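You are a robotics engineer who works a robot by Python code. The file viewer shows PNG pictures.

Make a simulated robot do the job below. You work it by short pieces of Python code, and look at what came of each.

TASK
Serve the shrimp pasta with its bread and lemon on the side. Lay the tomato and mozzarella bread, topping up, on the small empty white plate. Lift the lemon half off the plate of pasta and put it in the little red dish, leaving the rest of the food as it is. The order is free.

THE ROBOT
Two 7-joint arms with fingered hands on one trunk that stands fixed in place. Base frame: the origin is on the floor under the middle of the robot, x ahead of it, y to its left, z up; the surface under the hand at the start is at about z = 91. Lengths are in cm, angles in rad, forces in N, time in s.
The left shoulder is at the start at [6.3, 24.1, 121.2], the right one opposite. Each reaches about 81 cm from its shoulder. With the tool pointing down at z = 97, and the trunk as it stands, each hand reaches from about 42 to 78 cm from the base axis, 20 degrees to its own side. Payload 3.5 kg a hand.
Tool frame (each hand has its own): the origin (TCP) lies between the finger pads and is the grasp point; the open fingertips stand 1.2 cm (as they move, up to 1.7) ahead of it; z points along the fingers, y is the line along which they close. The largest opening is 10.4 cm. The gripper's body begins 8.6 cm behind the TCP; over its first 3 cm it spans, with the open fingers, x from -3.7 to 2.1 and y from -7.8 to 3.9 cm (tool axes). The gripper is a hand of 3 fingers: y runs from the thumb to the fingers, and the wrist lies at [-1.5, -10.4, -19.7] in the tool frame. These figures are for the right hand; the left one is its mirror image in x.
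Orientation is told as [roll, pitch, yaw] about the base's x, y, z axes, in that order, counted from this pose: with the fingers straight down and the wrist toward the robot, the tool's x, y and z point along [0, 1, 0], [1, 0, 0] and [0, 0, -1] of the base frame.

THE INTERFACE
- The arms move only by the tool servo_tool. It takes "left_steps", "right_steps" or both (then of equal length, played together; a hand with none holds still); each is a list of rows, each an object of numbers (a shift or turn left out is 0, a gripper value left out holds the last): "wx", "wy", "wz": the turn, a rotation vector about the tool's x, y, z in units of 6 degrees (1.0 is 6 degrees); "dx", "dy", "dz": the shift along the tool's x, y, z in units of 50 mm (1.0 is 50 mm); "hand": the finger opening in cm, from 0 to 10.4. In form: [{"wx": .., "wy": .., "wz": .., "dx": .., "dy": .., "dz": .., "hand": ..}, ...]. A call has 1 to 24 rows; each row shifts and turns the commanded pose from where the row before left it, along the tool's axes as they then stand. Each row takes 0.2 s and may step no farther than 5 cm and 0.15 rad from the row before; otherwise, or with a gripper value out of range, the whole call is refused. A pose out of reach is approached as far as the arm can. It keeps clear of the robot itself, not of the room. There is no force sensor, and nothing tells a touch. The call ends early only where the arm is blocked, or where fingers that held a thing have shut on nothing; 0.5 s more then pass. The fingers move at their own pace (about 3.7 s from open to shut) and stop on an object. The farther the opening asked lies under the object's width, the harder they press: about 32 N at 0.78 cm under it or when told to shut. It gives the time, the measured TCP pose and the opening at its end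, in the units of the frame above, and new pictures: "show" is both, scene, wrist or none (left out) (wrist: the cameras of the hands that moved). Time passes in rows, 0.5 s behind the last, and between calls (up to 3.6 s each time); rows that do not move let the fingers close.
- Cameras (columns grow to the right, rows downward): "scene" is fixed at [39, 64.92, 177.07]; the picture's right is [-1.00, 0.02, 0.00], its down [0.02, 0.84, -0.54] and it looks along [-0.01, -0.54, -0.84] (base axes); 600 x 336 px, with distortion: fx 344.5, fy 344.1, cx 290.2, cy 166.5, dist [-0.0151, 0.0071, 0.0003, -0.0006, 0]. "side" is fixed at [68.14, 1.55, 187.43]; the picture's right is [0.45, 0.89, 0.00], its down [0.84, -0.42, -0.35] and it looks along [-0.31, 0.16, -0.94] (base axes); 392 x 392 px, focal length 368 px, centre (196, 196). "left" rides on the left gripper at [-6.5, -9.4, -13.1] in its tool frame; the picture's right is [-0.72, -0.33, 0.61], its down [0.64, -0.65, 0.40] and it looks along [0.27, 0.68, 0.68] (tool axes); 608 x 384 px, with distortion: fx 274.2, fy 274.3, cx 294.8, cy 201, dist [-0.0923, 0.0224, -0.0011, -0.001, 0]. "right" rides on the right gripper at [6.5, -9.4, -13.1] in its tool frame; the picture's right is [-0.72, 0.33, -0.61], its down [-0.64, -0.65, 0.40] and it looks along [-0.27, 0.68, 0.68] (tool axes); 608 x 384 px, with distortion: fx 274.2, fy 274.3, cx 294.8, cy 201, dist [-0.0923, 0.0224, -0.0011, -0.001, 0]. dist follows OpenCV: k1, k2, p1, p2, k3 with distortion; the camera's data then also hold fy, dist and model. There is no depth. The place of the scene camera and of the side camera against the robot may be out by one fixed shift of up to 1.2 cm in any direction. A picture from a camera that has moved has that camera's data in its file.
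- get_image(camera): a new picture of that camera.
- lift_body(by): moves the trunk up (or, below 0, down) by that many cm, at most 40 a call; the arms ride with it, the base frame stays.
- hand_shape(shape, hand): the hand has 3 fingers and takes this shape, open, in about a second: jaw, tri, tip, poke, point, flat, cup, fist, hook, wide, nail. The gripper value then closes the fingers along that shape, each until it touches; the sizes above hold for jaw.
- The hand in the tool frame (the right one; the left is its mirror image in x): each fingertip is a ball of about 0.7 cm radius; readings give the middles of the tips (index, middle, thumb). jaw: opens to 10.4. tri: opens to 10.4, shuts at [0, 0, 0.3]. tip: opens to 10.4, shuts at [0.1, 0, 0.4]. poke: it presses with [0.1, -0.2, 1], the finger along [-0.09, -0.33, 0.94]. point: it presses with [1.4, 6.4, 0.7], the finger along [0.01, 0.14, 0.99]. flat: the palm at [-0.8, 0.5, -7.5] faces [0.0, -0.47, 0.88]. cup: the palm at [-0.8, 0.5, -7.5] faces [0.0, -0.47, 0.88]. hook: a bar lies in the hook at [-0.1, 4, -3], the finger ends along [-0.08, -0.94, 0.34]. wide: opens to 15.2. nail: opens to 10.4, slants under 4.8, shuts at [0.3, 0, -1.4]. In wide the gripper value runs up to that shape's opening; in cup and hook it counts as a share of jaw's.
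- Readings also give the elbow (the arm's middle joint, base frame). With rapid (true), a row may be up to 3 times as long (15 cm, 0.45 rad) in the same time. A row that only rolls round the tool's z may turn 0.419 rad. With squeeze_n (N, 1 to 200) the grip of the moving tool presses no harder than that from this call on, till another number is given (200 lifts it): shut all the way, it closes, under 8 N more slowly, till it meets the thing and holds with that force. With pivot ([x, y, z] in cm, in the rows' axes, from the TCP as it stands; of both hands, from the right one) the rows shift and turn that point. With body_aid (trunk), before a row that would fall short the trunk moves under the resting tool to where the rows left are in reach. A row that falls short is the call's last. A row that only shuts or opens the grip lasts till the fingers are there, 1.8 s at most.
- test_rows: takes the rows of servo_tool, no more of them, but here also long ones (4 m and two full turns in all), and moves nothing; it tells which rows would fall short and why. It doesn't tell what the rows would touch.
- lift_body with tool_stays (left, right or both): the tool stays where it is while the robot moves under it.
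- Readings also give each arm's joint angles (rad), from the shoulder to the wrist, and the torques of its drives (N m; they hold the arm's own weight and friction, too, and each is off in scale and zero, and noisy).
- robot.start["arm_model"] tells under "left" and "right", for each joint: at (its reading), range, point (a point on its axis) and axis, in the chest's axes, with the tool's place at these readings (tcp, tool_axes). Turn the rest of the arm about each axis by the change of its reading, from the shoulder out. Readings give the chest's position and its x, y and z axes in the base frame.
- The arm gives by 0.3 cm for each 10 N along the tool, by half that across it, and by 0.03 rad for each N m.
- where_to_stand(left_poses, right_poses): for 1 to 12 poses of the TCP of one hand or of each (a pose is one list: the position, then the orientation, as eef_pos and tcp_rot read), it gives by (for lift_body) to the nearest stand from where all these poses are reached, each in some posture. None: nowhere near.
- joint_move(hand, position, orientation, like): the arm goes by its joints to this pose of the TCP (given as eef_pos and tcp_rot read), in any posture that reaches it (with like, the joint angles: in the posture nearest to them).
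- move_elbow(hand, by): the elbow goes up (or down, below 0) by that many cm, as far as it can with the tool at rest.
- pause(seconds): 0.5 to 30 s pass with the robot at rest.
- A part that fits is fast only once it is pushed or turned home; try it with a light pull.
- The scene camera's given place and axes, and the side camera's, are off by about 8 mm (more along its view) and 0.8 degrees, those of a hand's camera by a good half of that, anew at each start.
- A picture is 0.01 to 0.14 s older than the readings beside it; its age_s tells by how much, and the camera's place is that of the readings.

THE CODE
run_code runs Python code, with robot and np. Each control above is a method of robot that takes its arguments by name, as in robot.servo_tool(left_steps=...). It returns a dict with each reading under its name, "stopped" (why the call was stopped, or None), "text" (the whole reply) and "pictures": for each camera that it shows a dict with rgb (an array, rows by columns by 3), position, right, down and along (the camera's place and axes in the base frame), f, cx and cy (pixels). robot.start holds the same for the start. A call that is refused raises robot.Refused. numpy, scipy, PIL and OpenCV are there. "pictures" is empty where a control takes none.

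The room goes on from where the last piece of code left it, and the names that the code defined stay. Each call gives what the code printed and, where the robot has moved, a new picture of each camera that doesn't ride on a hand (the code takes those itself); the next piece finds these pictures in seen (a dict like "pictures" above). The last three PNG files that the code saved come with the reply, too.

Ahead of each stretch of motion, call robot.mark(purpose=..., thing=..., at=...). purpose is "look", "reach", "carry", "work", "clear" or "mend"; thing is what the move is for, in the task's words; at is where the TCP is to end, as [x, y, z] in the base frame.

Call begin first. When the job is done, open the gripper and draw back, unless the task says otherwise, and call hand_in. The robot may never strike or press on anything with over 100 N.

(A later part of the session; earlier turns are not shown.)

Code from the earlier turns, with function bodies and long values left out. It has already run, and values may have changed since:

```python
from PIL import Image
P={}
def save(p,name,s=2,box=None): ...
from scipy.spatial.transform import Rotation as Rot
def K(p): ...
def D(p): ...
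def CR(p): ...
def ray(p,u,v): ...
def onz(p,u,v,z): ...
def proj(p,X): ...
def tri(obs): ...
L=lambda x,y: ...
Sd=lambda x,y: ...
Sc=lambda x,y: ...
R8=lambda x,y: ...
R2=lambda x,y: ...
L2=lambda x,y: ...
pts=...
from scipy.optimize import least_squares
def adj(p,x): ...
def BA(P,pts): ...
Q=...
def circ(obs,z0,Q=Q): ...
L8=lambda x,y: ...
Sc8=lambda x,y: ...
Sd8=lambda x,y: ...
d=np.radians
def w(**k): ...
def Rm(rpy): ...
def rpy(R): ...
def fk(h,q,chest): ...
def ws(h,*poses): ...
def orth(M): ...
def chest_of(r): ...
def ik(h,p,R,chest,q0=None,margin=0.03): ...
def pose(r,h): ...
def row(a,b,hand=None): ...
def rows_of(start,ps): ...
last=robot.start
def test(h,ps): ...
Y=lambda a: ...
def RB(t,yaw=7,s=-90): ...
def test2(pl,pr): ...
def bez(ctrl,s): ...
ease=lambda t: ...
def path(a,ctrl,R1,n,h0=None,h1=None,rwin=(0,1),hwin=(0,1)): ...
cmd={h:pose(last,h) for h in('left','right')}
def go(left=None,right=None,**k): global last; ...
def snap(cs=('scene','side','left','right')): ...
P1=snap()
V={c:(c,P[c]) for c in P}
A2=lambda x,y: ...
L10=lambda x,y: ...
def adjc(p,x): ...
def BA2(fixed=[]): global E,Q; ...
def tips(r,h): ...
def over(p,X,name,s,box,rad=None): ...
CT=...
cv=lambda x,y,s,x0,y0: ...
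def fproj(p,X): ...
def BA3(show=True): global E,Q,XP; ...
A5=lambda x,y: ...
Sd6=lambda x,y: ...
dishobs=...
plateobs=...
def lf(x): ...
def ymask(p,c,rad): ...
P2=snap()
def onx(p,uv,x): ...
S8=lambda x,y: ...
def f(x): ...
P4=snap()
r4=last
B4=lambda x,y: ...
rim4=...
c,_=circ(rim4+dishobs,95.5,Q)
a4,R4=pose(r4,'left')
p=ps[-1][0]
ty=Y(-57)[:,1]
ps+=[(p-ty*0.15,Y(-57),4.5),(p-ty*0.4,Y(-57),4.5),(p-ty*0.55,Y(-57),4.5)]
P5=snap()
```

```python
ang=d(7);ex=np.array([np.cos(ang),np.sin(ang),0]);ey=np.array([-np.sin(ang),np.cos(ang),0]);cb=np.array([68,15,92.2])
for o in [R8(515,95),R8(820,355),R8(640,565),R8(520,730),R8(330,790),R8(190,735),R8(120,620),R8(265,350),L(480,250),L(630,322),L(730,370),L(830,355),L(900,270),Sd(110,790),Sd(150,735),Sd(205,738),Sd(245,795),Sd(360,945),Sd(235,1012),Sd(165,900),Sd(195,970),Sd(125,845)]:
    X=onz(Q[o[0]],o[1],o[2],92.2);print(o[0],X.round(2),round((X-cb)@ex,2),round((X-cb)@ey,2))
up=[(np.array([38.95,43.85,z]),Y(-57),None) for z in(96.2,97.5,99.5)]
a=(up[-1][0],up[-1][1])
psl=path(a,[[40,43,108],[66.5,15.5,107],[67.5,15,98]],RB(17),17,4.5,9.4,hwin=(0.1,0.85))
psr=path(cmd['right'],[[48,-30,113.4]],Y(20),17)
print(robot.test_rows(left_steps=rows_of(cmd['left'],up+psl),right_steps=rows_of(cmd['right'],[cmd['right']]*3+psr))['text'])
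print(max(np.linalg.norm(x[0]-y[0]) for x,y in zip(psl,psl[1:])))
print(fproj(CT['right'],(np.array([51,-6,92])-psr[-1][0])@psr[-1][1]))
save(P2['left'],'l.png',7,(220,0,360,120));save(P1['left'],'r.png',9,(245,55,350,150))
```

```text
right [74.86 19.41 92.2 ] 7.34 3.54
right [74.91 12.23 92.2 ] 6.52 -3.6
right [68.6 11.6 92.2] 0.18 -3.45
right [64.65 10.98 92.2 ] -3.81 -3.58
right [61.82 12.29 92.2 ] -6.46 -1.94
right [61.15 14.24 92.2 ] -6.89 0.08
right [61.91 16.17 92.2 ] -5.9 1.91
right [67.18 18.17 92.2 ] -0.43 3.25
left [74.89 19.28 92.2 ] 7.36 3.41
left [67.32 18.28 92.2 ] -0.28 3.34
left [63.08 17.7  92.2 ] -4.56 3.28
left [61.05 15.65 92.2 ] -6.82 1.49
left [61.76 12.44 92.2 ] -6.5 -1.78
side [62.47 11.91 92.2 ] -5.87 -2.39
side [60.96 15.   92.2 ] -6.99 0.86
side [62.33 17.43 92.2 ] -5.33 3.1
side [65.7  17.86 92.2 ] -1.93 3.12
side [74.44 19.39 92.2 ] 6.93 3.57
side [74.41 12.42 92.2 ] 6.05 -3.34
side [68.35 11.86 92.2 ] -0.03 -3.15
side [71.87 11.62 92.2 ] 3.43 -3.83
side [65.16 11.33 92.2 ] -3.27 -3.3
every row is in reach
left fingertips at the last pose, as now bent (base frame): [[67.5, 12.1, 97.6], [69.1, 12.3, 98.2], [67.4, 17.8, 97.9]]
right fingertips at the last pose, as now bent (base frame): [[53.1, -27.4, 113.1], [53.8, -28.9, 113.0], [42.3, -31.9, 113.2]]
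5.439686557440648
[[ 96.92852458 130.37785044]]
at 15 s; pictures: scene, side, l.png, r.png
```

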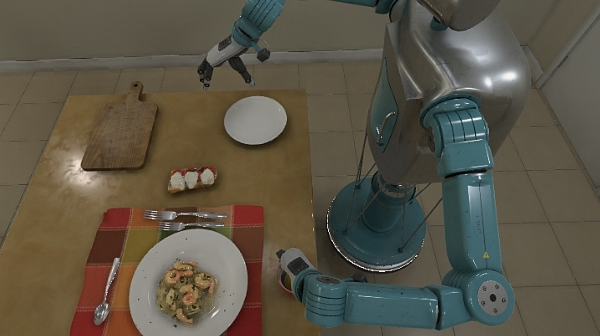

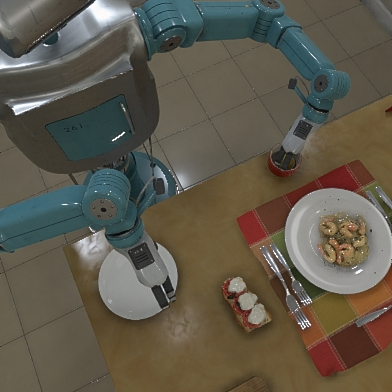

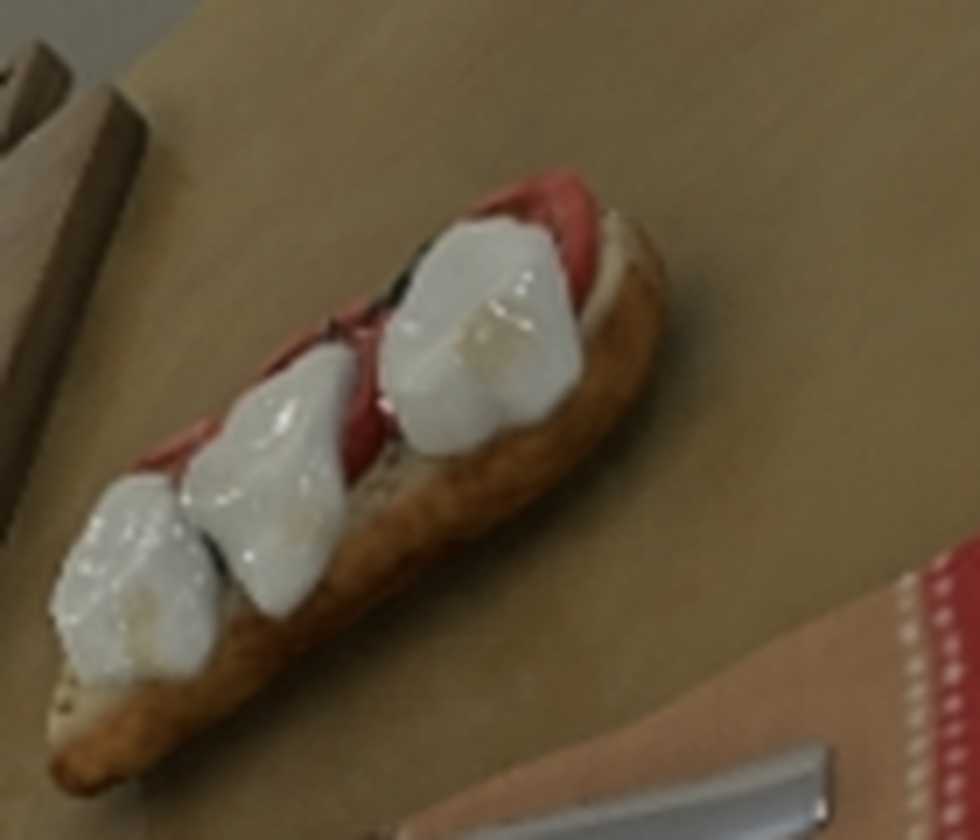

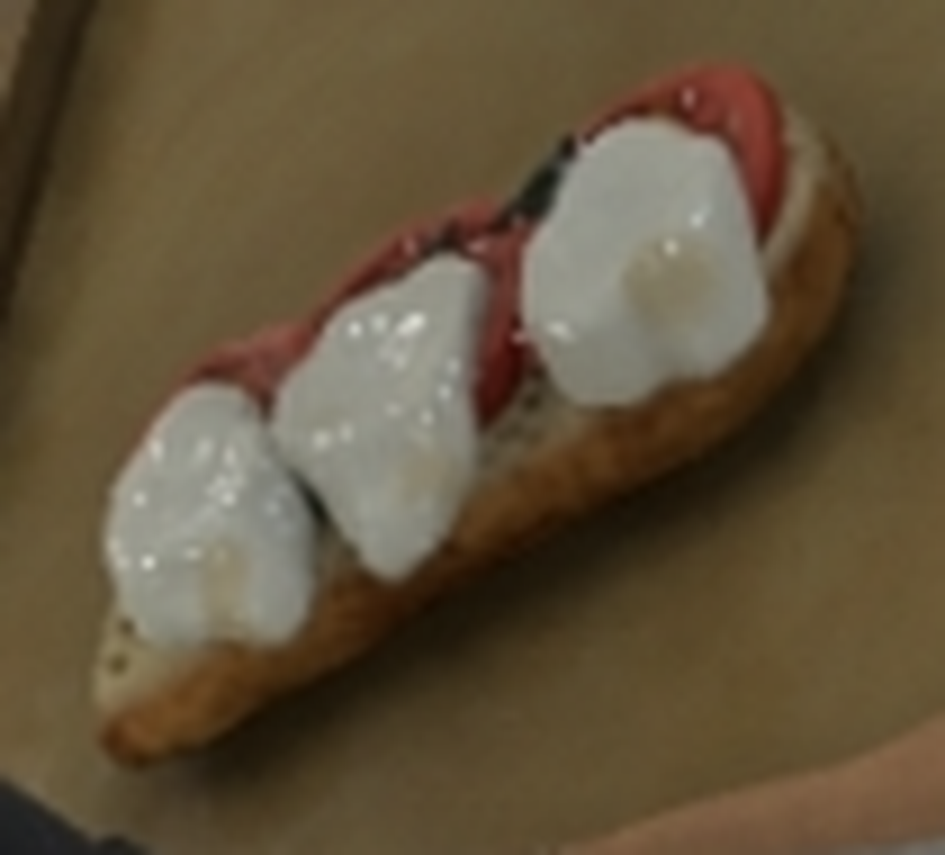

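```python
robot.mark(purpose='clear',thing='lemon half',at=[38.95,43.85,99.5])
go(left=path(cmd['left'],[[38.95,43.85,99.5]],Y(-57),4))
robot.mark(purpose='reach',thing='tomato and mozzarella bread',at=[67.7,15,92.4])
psl=path(cmd['left'],[[41,42,106],[66.5,15.5,106],[67.6,15,98]],RB(17),21,4.5,9.4,hwin=(0.1,0.8))
psr=path(cmd['right'],[[48,-30,113.4]],Y(20),17);psr+=[psr[-1]]*4
go(left=psl,right=psr)
P6=snap();r6=last
save(P6['left'],'l.png',3,(150,80,520,384));save(P6['right'],'r.png',2);save(P6['scene'],'s.png',4,(120,130,340,336))
```

```text
left cmd [38.95 43.85 99.5 ] [ 0.     0.    -0.995]
   eef_pos [38.93, 43.97, 99.71]
   tcp_rot [0.0, -0.002, -0.996]
   width 4.62
   fingertips [[-0.59, 3.05, 0.39], [1.1, 3.0, 0.42], [0.02, -3.09, 0.25]]
   joint angles [-0.07, 1.258, 0.417, 1.785, 1.81, -1.426, -0.88]
   joint torques [6.88, 12.36, 4.78, 0.9, 0.67, 0.46, 0.01]
   elbow [7.18, 53.19, 112.72]
stopped None chest [4.28, 0.09, 121.4] t 16.0
left cmd [67.6 15.  98. ] [ 0.297  0.    -1.449]
   eef_pos [67.93, 15.15, 98.16]
   tcp_rot [0.296, -0.003, -1.44]
   width 9.57
   fingertips [[-0.56, 5.42, 0.42], [1.05, 5.39, 0.38], [0.06, -5.51, 0.3]]
   joint angles [1.349, 0.262, -0.707, 0.761, 1.281, -1.304, -1.299]
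   joint torques [17.49, 1.16, 2.63, 3.83, 0.54, 0.48, 0.12]
   elbow [34.98, 29.99, 113.21]
right cmd [ 48.  -30.  113.4] [0.    0.    0.349]
   eef_pos [47.89, -29.92, 113.58]
   tcp_rot [0.001, -0.005, 0.344]
   width 10.38
   fingertips [[0.49, 5.82, 0.34], [-1.04, 5.91, 0.33], [-0.02, -5.9, 0.26]]
   joint angles [1.653, 1.225, -1.101, 2.009, -1.674, 1.381, -2.697]
   joint torques [9.21, 0.09, 5.9, -0.76, -0.38, -0.57, 0.06]
   elbow [18.7, -51.63, 122.12]
stopped None chest [4.29, 0.08, 121.39] t 20.6
at 21 s; pictures: scene, side, l.png, r.png, s.png
```

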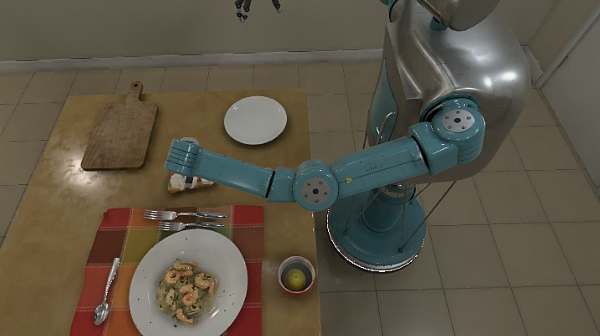

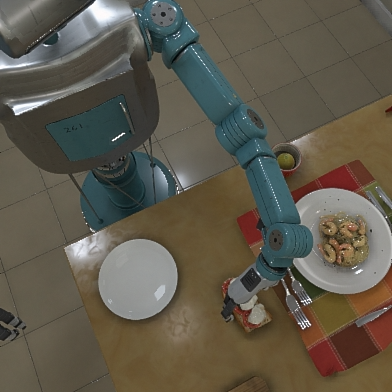

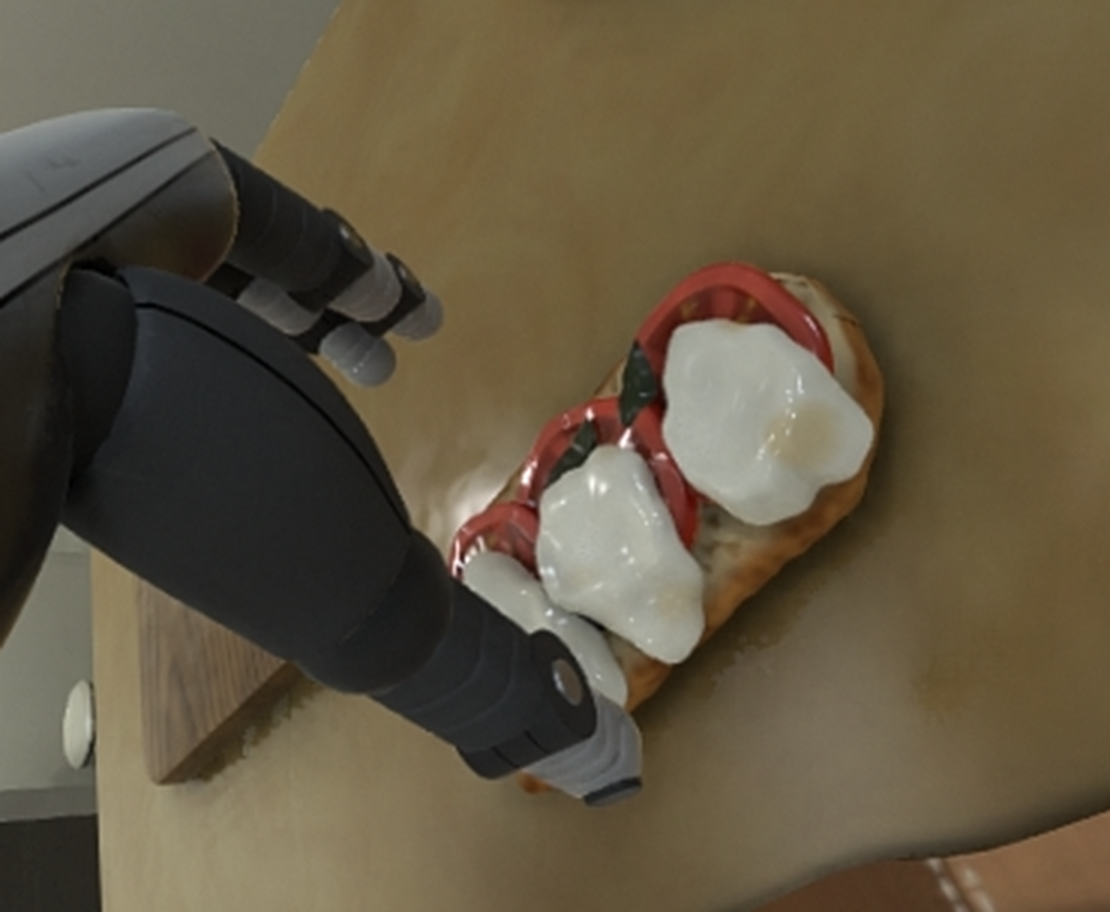

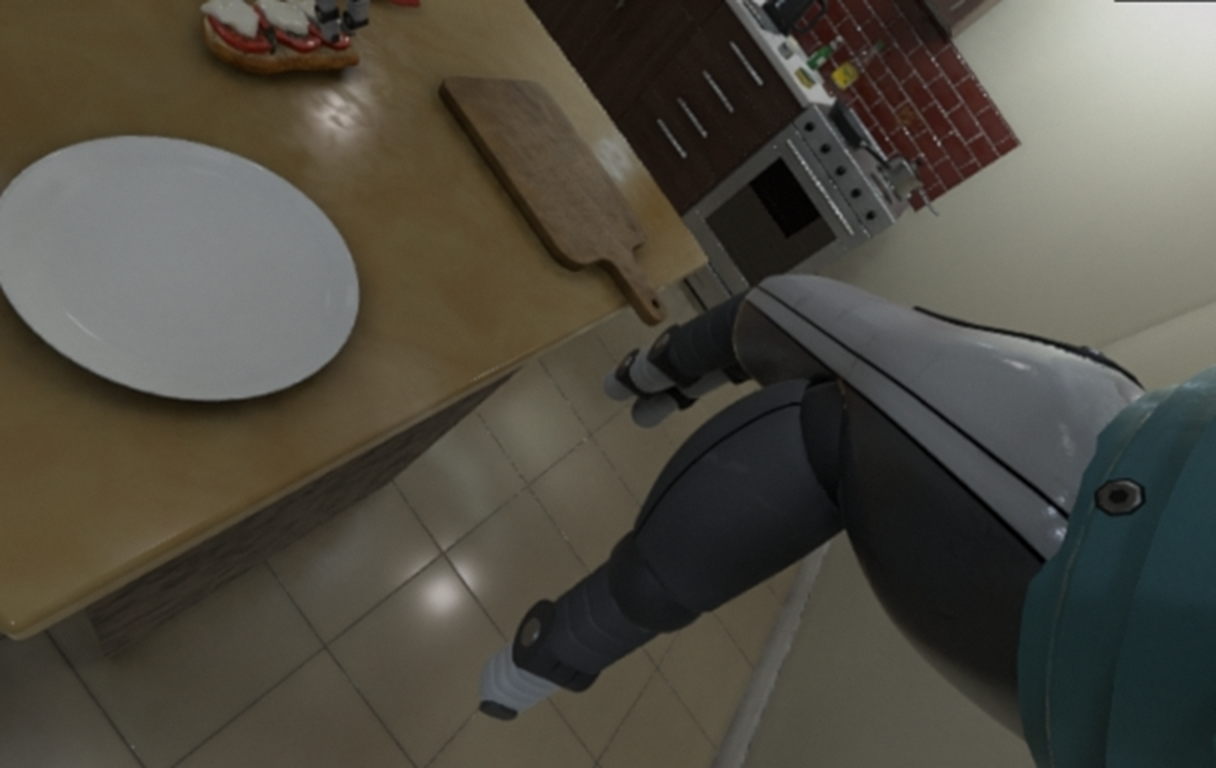

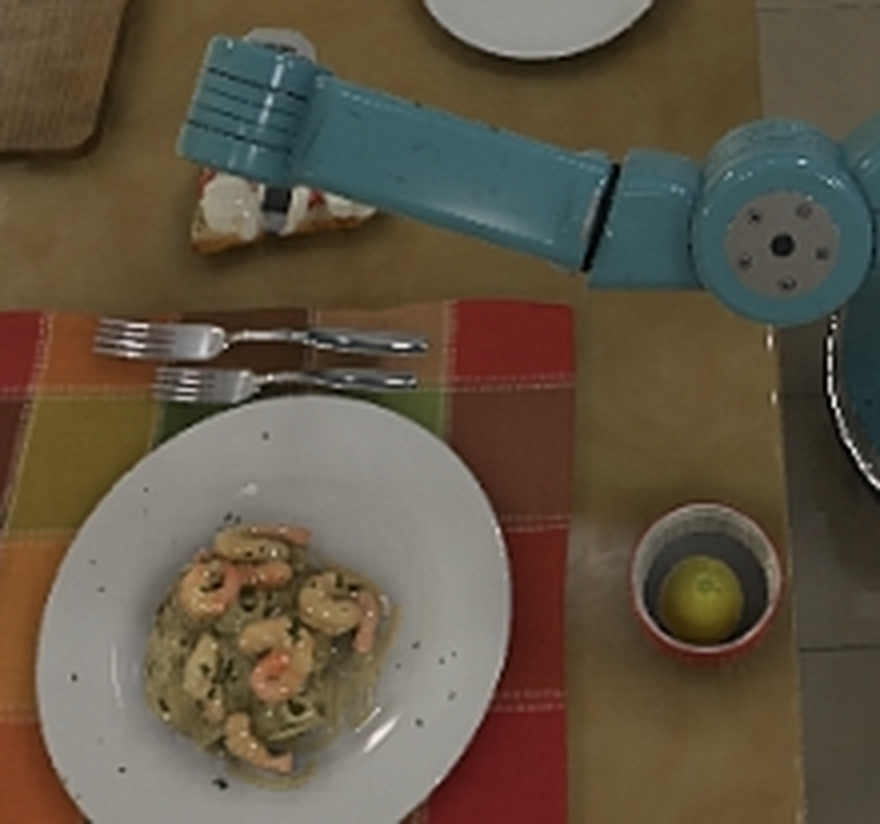

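```python
V['l6']=('left',P6['left']);V['r6']=('right',P6['right']);C3=lambda x,y:('l6',)+cv(x,y,3,150,80);A9=lambda x,y:('l1',)+cv(x,y,9,245,55);RR=lambda x,y:('r6',)+cv(x,y,2,0,0)
pts['b1'].append(C3(638,383));pts['b2'].append(C3(575,452));pts['ch1'].append(C3(808,436))
pts['ctip']=[C3(675,664),A9(393,580),L(603,307)]
pts['hole']=[C3(710,515),A9(532,402),R8(305,400)]
pts['st5']=[C3(948,860),A2(612,301),L(528,470),Sd(348,745)]
pts['bhole']=[RR(655,304),A2(477,66),Sc(258,75)]
BA3()
for o in[C3(720,600),C3(770,555),C3(700,645),C3(790,565)]:print(onz(Q['l6'],o[1],o[2],92.2).round(2))
print('plate',circ(plateobs+[RR(140,135),RR(359,290),RR(215,401),RR(60,350),RR(20,170),RR(290,182),RR(320,368)],93,Q))
print(robot.test_rows(left_steps=rows_of(cmd['left'],path(cmd['left'],[[67.4,14.85,92.3]],RB(17),7)))['text'])
```

```text
left [-0.45  0.65  0.37] [-0.47  0.28  0.11]
right [-0.21  0.09 -0.48] [ 0.17 -0.02  0.13]
scene [-0.77  0.09 -0.2 ] [-0.44 -0.87  0.33]
side [0.61 0.95 0.49] [-0.2  -0.23 -0.32]
[[ 0.106  0.101  0.004 -0.001  0.001  0.   ]
 [-0.024  0.024 -0.025  0.    -0.     0.   ]
 [-0.044 -0.042 -0.066  0.001 -0.    -0.   ]
 [-0.058  0.022 -0.021 -0.    -0.    -0.   ]
 [-0.036  0.025  0.082  0.     0.     0.   ]
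 [ 0.003  0.001 -0.    -0.     0.     0.   ]]
{'cross': [56.21, 29.49, 91.23], 'corner': [47.96, 24.24, 91.4], 'st1': [47.72, 29.57, 91.46], 'st2': [56.25, 23.64, 91.51], 'f1': [57.76, 26.6, 91.17], 'f2': [58.33, 29.17, 91.2], 'nub': [57.88, 40.21, 95.96], 'bc': [74.39, 19.36, 92.77], 'bs': [74.05, 18.11, 93.21], 'b1': [65.63, 13.22, 93.85], 'b2': [68.11, 13.45, 93.84], 'ps': [67.42, 33.41, 92.94], 'n1': [71.11, 26.19, 91.91], 'n2': [68.77, 29.3, 91.72], 'ch1': [63.11, 16.67, 93.53], 'ch3': [71.06, 18.05, 93.84], 'cross2': [84.02, 29.38, 91.15], 'ls1': [55.65, 39.04, 94.71], 'ls2': [55.97, 41.57, 94.66], 'ls3': [57.69, 40.79, 95.38], 'ls4': [56.28, 40.88, 95.29], 'sp': [56.6, 46.5, 92.28], 'noodle': [57.97, 44.17, 92.1], 'st3': [47.84, 39.07, 91.53], 'st4': [47.74, 49.64, 91.54], 'ctip': [68.56, 18.77, 92.88], 'hole': [65.91, 16.68, 93.31], 'st5': [65.77, 23.99, 91.59], 'bhole': [92.88, -22.75, 92.49]}
[67.27 17.92 92.2 ]
[65.67 17.71 92.2 ]
[68.26 18.52 92.2 ]
[65.38 18.13 92.2 ]
plate (array([50.96, -5.76, 93.01,  9.93]), np.float64(0.11))
every row is in reach
left fingertips at the last pose, as now bent (base frame): [[67.7, 9.6, 91.9], [69.3, 9.8, 92.4], [66.9, 20.5, 92.1]]
at 21 s; pictures: scene, side
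```

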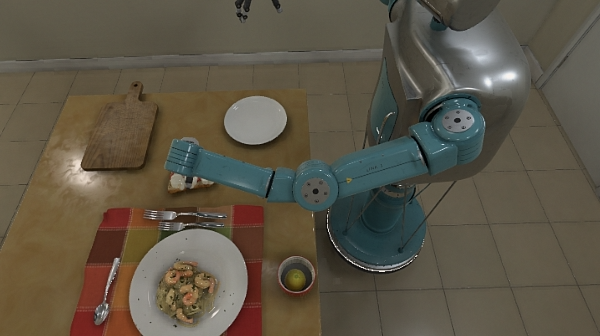

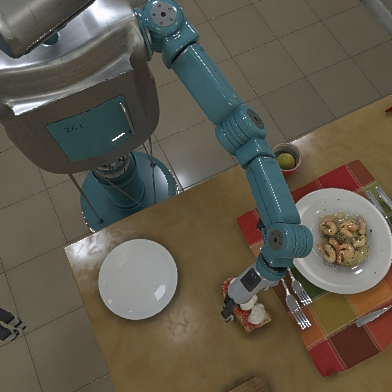

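```python
robot.mark(purpose='reach',thing='tomato and mozzarella bread',at=[67.5,14.85,92.4])
ps=path(cmd['left'],[[67.45,14.85,92.4]],RB(17),7)
ps+=[(ps[-1][0],ps[-1][1],None)]+[(ps[-1][0],ps[-1][1],0)]*2
go(left=ps,squeeze_n=9)
P7=snap();r7=last
save(P7['left'],'l.png',3,(150,80,520,384));save(P7['right'],'r.png',8,(80,0,200,70))
```

```text
left cmd [67.45 14.85 92.4 ] [ 0.297  0.    -1.449]
   eef_pos [67.52, 14.93, 92.49]
   tcp_rot [0.296, -0.003, -1.44]
   width 4.26
   fingertips [[-0.53, 2.22, 0.44], [1.09, 2.79, 0.39], [-0.04, -3.4, 0.18]]
   joint angles [1.265, 0.239, -0.702, 0.709, 1.269, -1.216, -1.379]
   joint torques [18.59, 0.05, 2.75, 3.96, 0.66, 0.54, 0.04]
   elbow [34.19, 29.56, 110.78]
stopped None chest [4.29, 0.09, 121.39] t 26.8
at 27 s; pictures: scene, side, l.png, r.png
```

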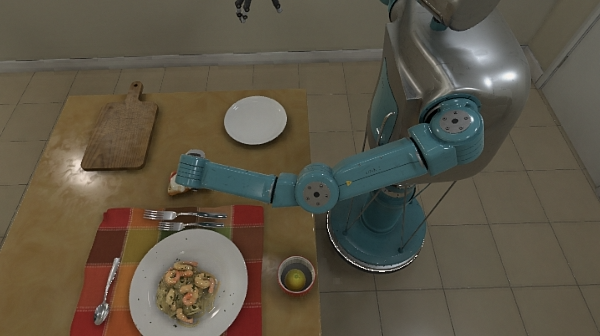

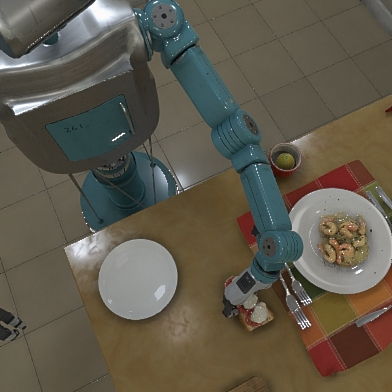

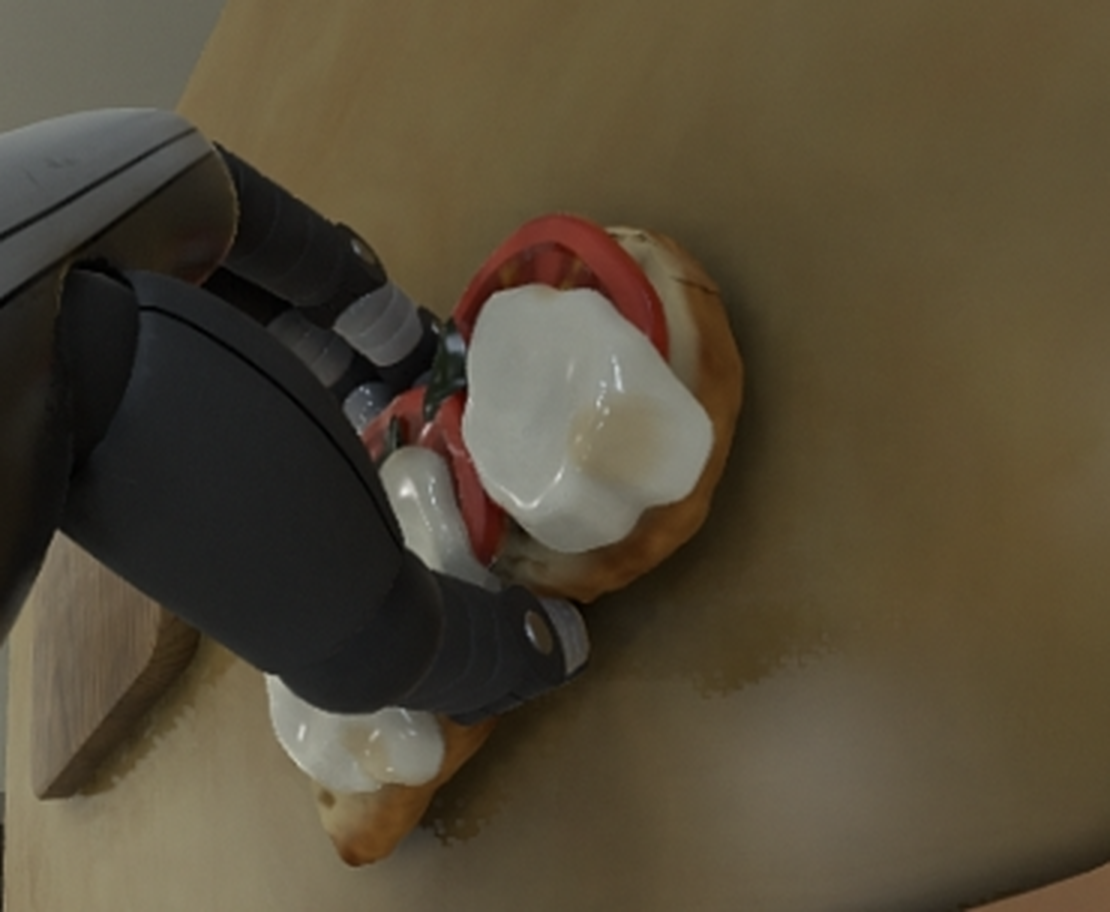

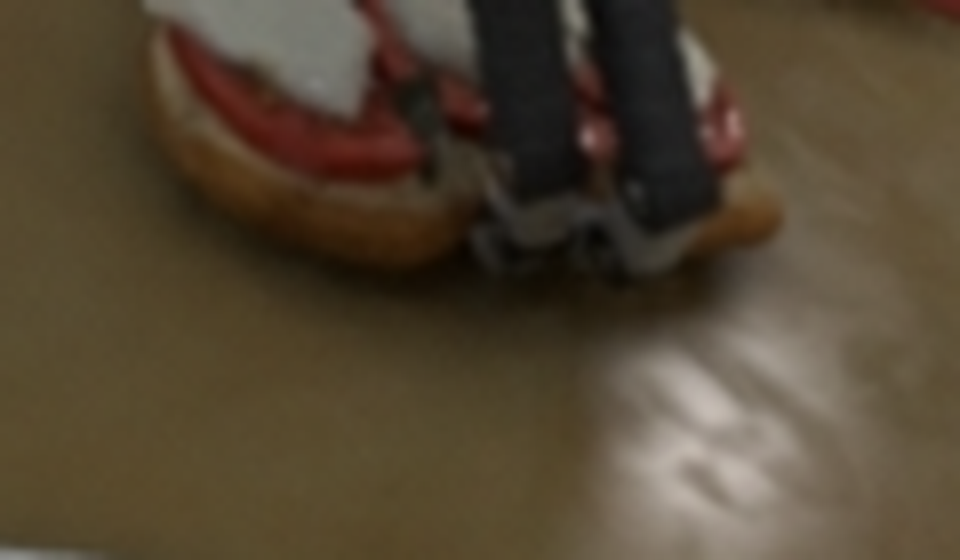

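```python
P7b=snap()
q7=adjc(P7b['left'],E['left']);qr=adjc(P7b['right'],E['right'])
ks=['b1','b2','ch1','bs','bc','hole','ch3'];obj=np.array([XP[k] for k in ks])
uv=np.array([cv(*p,3,150,80) for p in((445,368),(393,435),(622,436),(327,798),(352,852),(512,563),(370,752))])
c0=np.array([68,15,92.])
def f(x): return (fproj(q7,(obj-c0)@Rot.from_rotvec(x[3:]).as_matrix().T+c0+x[:3])-uv).ravel()
s=least_squares(f,np.zeros(6));print(s.x.round(2),s.fun.round(1))
over(q7,np.r_[obj,tips(r7,'left')],'l.png',4,(200,130,430,384))
def cr(p,box,s): return np.array(Image.fromarray(np.asarray(p['rgb']).astype('uint8')).crop(box).resize(((box[2]-box[0])*s,(box[3]-box[1])*s),Image.LANCZOS))
Image.fromarray(np.vstack([cr(P6['right'],(80,0,200,55),8),cr(P7b['right'],(80,0,200,55),8)])).save('r.png')
Image.fromarray(np.hstack([cr(P['side'],(212,265,282,340),8),cr(P7b['side'],(212,265,282,340),8)])).save('s.png')
```

```text
[-1.28  1.19  0.82  0.03  0.12 -0.05] [ 1.1 -3.5 -1.5  4.6 -0.7  3.2  1.5 -1.6  0.5  2.1  1.9 -4.2 -2.7 -0.7]
at 27 s; pictures: l.png, r.png, s.png
```

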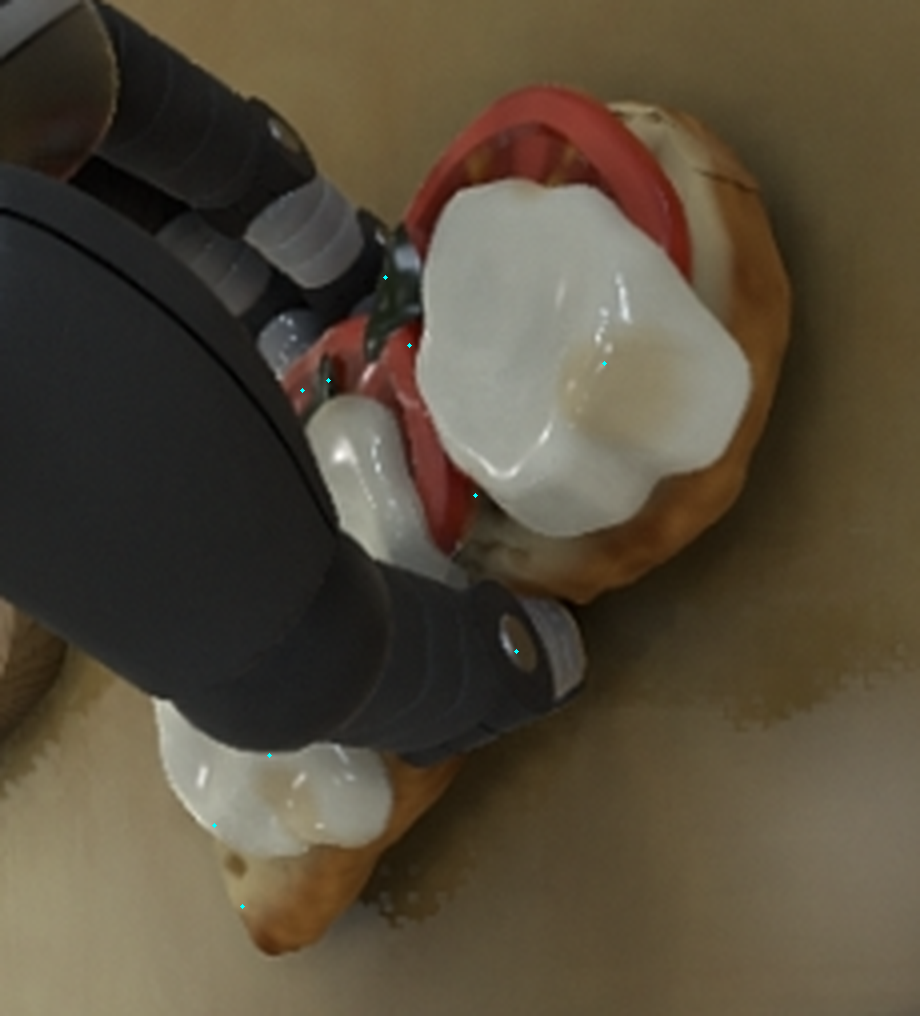

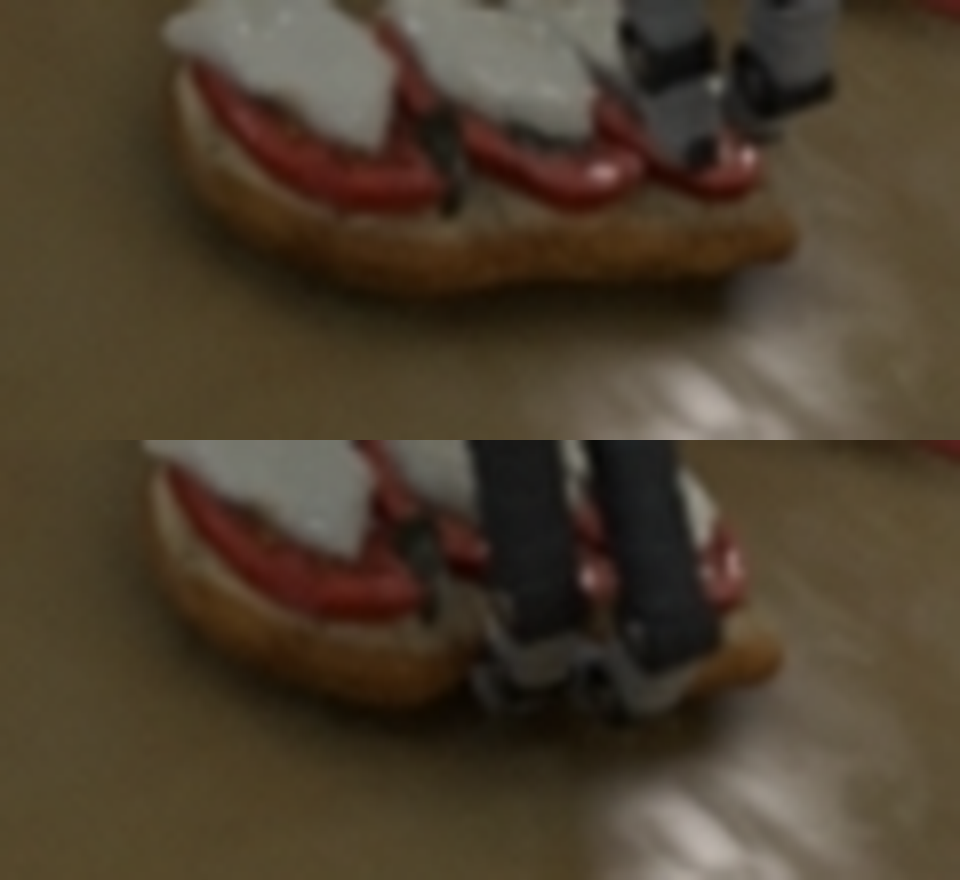

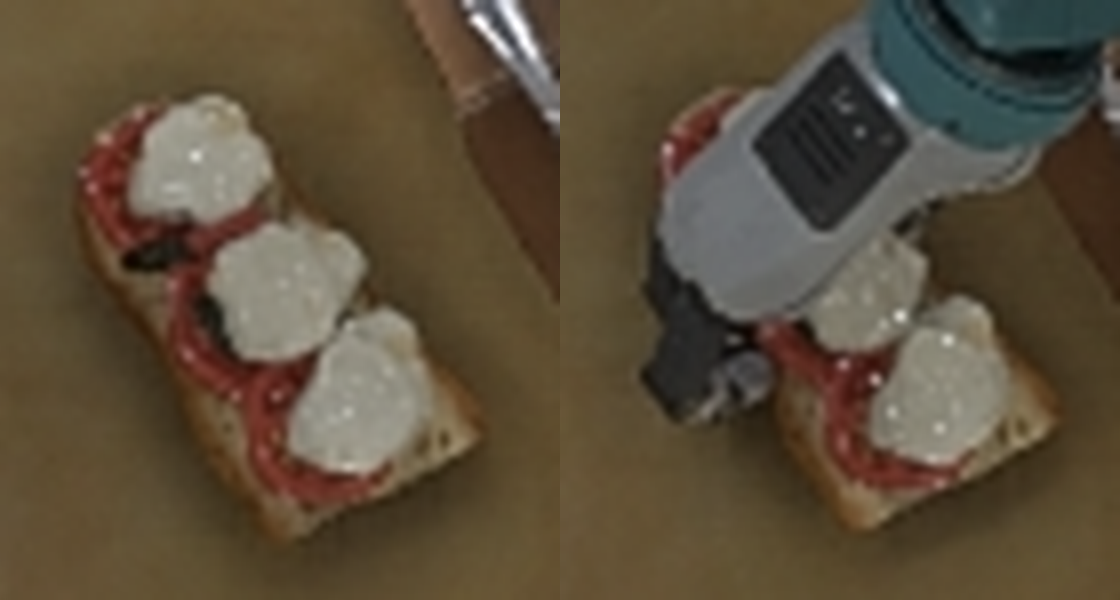

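```python
robot.mark(purpose='carry',thing='tomato and mozzarella bread',at=[50.5,-6.3,93.1])
ps=path(cmd['left'],[[67.45,14.85,94.5],[67.0,14.3,96.5]],RB(17),7)
go(left=ps,squeeze_n=4)
P8=snap();r8=last
save(P8['left'],'l.png',3,(150,80,520,384));save(P8['right'],'r.png',8,(80,0,200,70));save(P8['side'],'s.png',8,(205,255,290,345))
```

```text
left cmd [67.  14.3 96.5] [ 0.297  0.    -1.449]
   eef_pos [66.92, 14.51, 96.59]
   tcp_rot [0.296, -0.003, -1.451]
   width 3.76
   fingertips [[-0.62, 2.05, 0.37], [1.19, 2.46, 0.42], [-0.04, -3.4, 0.18]]
   joint angles [1.292, 0.272, -0.696, 0.838, 1.258, -1.293, -1.271]
   joint torques [18.04, 0.97, 2.99, 3.95, 0.63, 0.6, 0.05]
   elbow [34.53, 30.43, 111.78]
stopped None chest [4.29, 0.09, 121.39] t 28.6
at 29 s; pictures: scene, side, l.png, r.png, s.png
```

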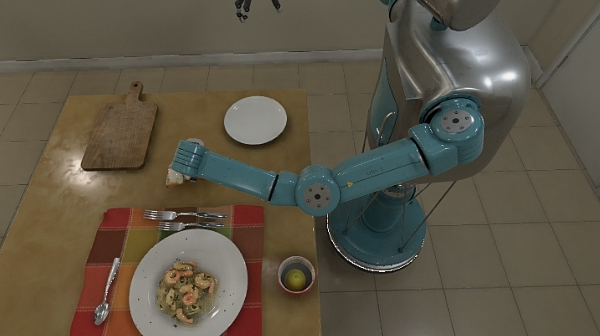

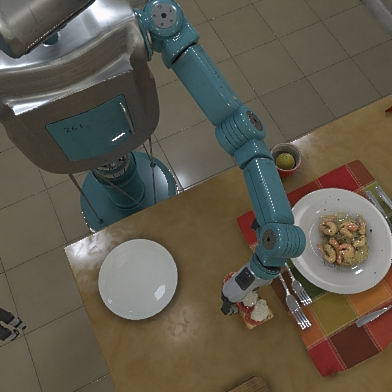

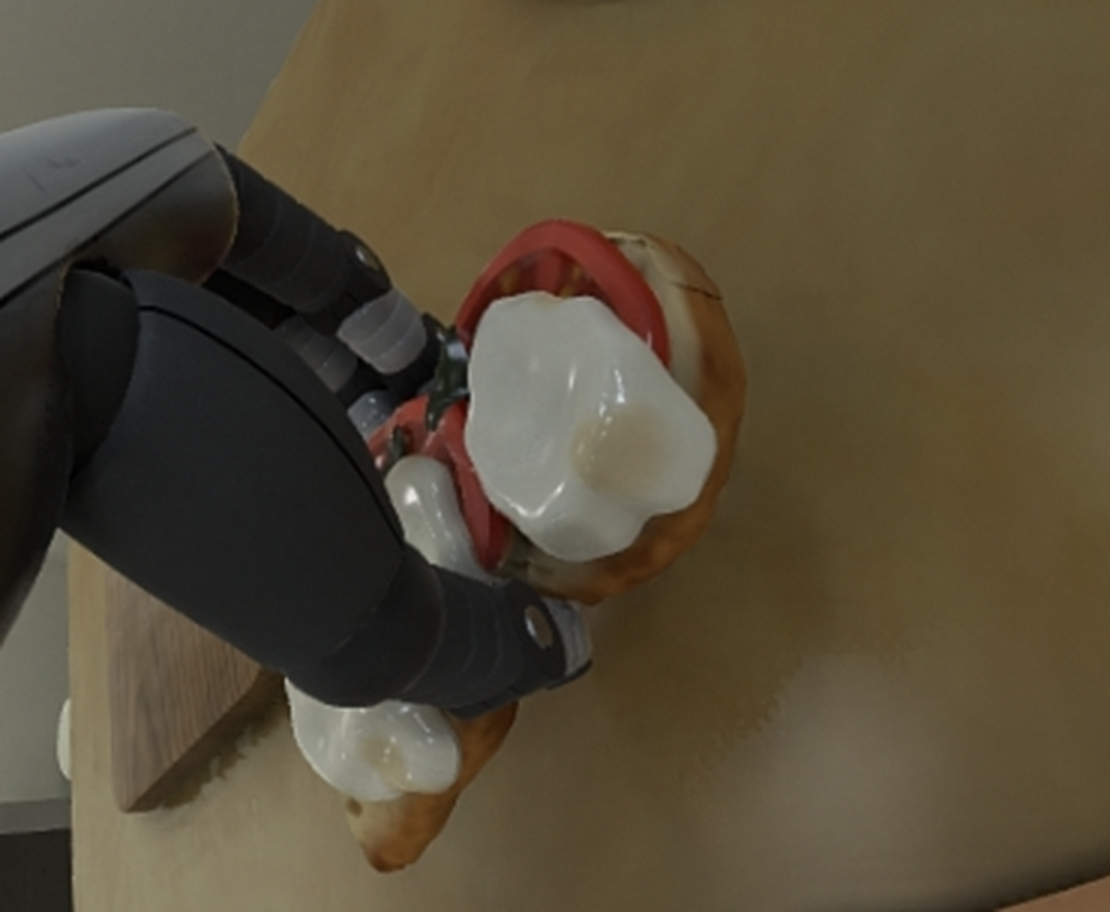

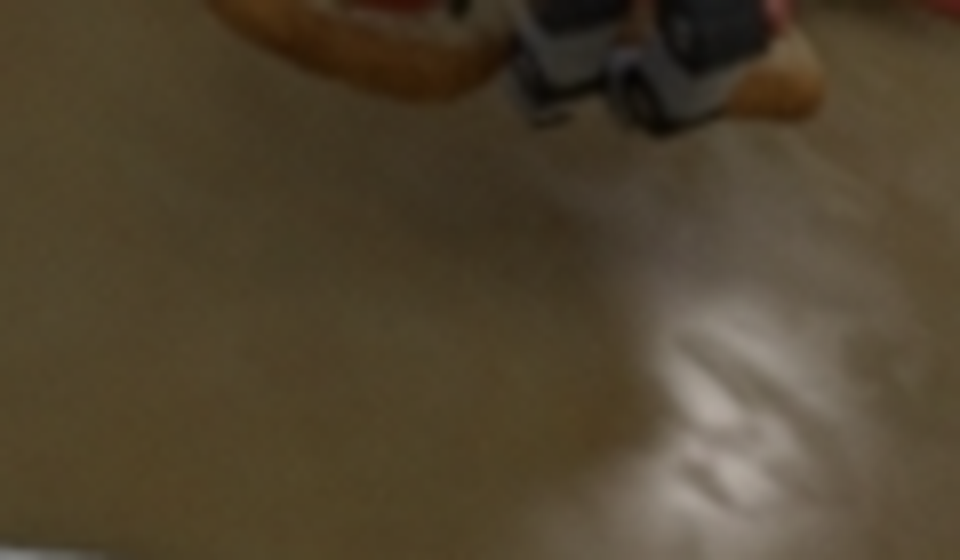

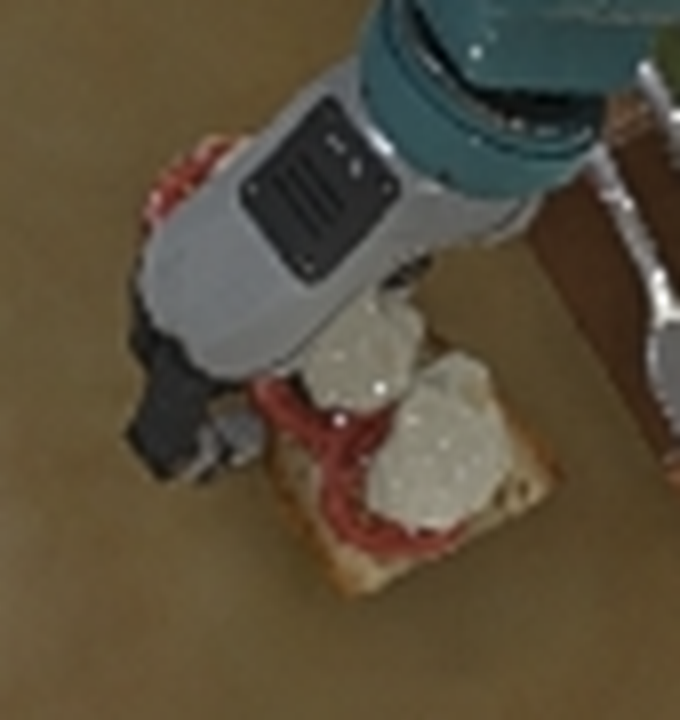

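```python
robot.mark(purpose='carry',thing='tomato and mozzarella bread',at=[50.55,-6.6,93.2])
ps=path(cmd['left'],[[63,9,99],[50.55,-6.6,99.5],[50.55,-6.6,97],[50.55,-6.6,93.2]],RB(17),19,3.7,3.7)
t=robot.test_rows(left_steps=rows_of(cmd['left'],ps))['text'];print(t)
if t.startswith('every'):
    go(left=ps)
    P9=snap();r9=last
    save(P9['left'],'l.png',2);save(P9['right'],'r.png',5,(0,40,200,215));save(P9['side'],'s.png',8,(85,225,195,335))
```

```text
every row is in reach
left fingertips at the last pose, as now bent (base frame): [[50.5, -8.5, 92.8], [52.2, -8.8, 93.3], [50.4, -3.1, 93.1]]
left cmd [50.55 -6.6  93.2 ] [ 0.297  0.    -1.449]
   eef_pos [50.87, -6.23, 93.31]
   tcp_rot [0.295, -0.003, -1.45]
   width 3.78
   fingertips [[-0.7, 2.23, 0.37], [1.12, 2.65, 0.44], [0.03, -3.22, 0.34]]
   joint angles [1.033, 0.147, -0.981, 1.581, 0.86, -1.248, -0.456]
   joint torques [14.11, -1.77, 4.3, 3.6, 0.09, 0.91, 0.02]
   elbow [31.07, 26.26, 104.13]
stopped None chest [4.29, 0.09, 121.4] t 32.7
at 33 s; pictures: scene, side, l.png, r.png, s.png
```

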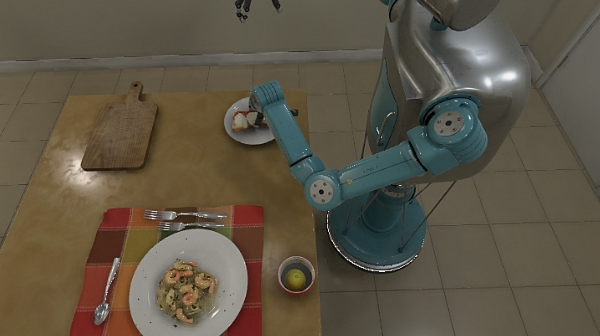

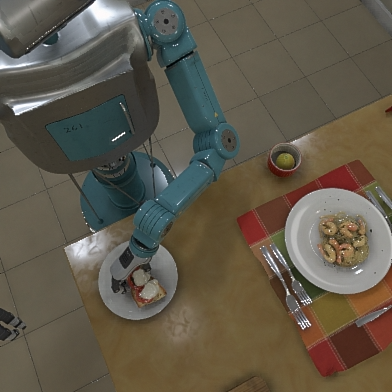

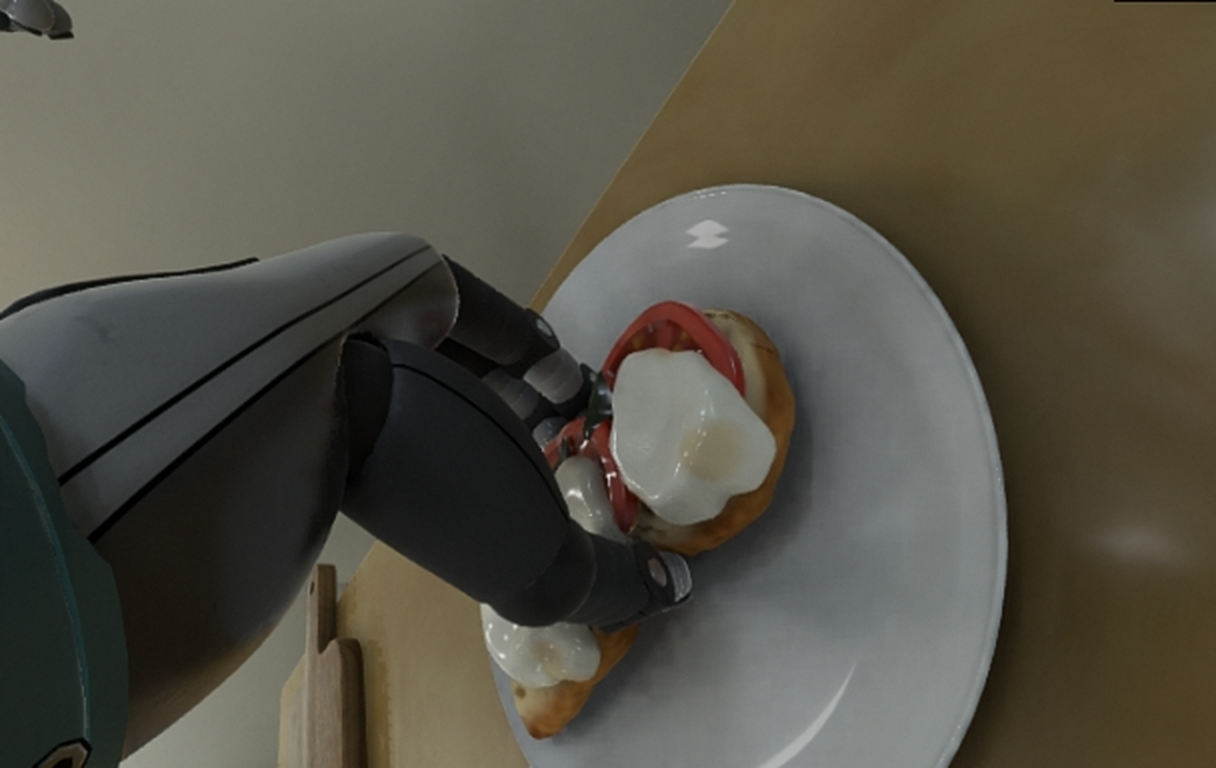

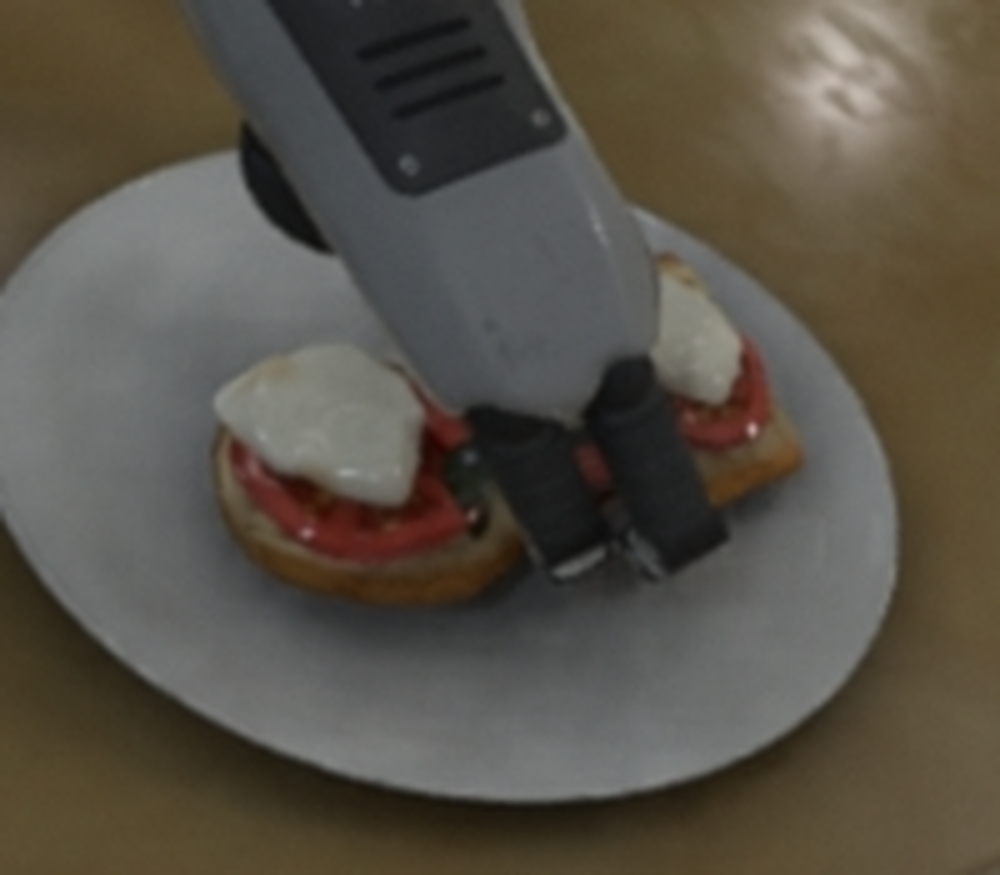

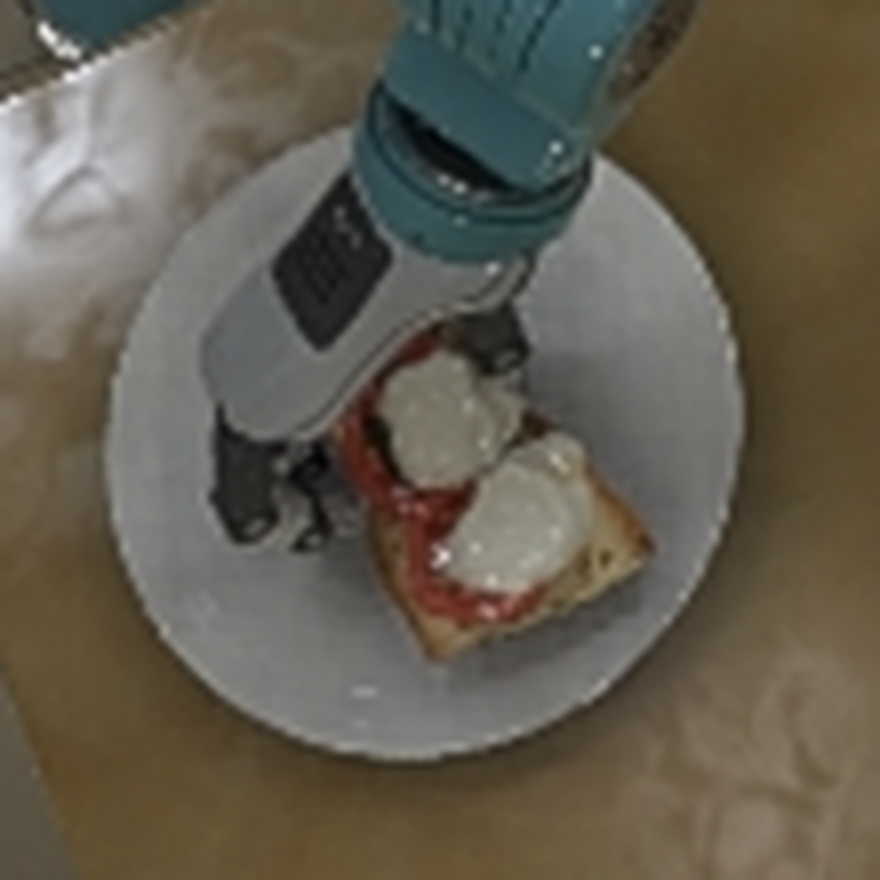

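```python
robot.mark(purpose='clear',thing='tomato and mozzarella bread',at=[48,6,110])
p,R=cmd['left']
ps=[(p+[0,0,-0.1],R,4.4),(p+[0,0,-0.1],R,8.6),(p+[0,0,-0.1],R,8.6)]
ps+=path((ps[-1][0],R),[[50.4,-6.6,100],[50,-6,107],[48,6,110]],R,14,8.6,10.4,hwin=(0.25,0.8))
t=robot.test_rows(left_steps=rows_of(cmd['left'],ps))['text'];print(t)
if t.startswith('every'):
    go(left=ps)
    P10=snap()
    save(P10['scene'],'l.png',3,(50,60,350,336));save(P10['right'],'r.png',5,(0,40,200,215));save(P10['side'],'s.png',3,(70,110,392,392))
```

```text
every row is in reach
left fingertips at the last pose, as now bent (base frame): [[47.8, 3.8, 109.6], [49.6, 3.6, 110.0], [47.8, 9.3, 109.9]]
left cmd [ 48.   6. 110.] [ 0.297  0.    -1.449]
   eef_pos [48.04, 6.23, 110.09]
   tcp_rot [0.296, -0.004, -1.449]
   width 9.8
   fingertips [[-0.57, 5.72, 0.32], [1.11, 5.94, 0.39], [0.02, -5.95, 0.17]]
   joint angles [1.229, 0.405, -0.672, 1.922, 1.229, -1.641, -0.372]
   joint torques [13.53, 0.84, 4.04, 1.43, 0.17, 0.78, 0.01]
   elbow [32.75, 34.18, 110.68]
stopped None chest [4.28, 0.08, 121.4] t 37.2
at 37 s; pictures: scene, side, l.png, r.png, s.png
```

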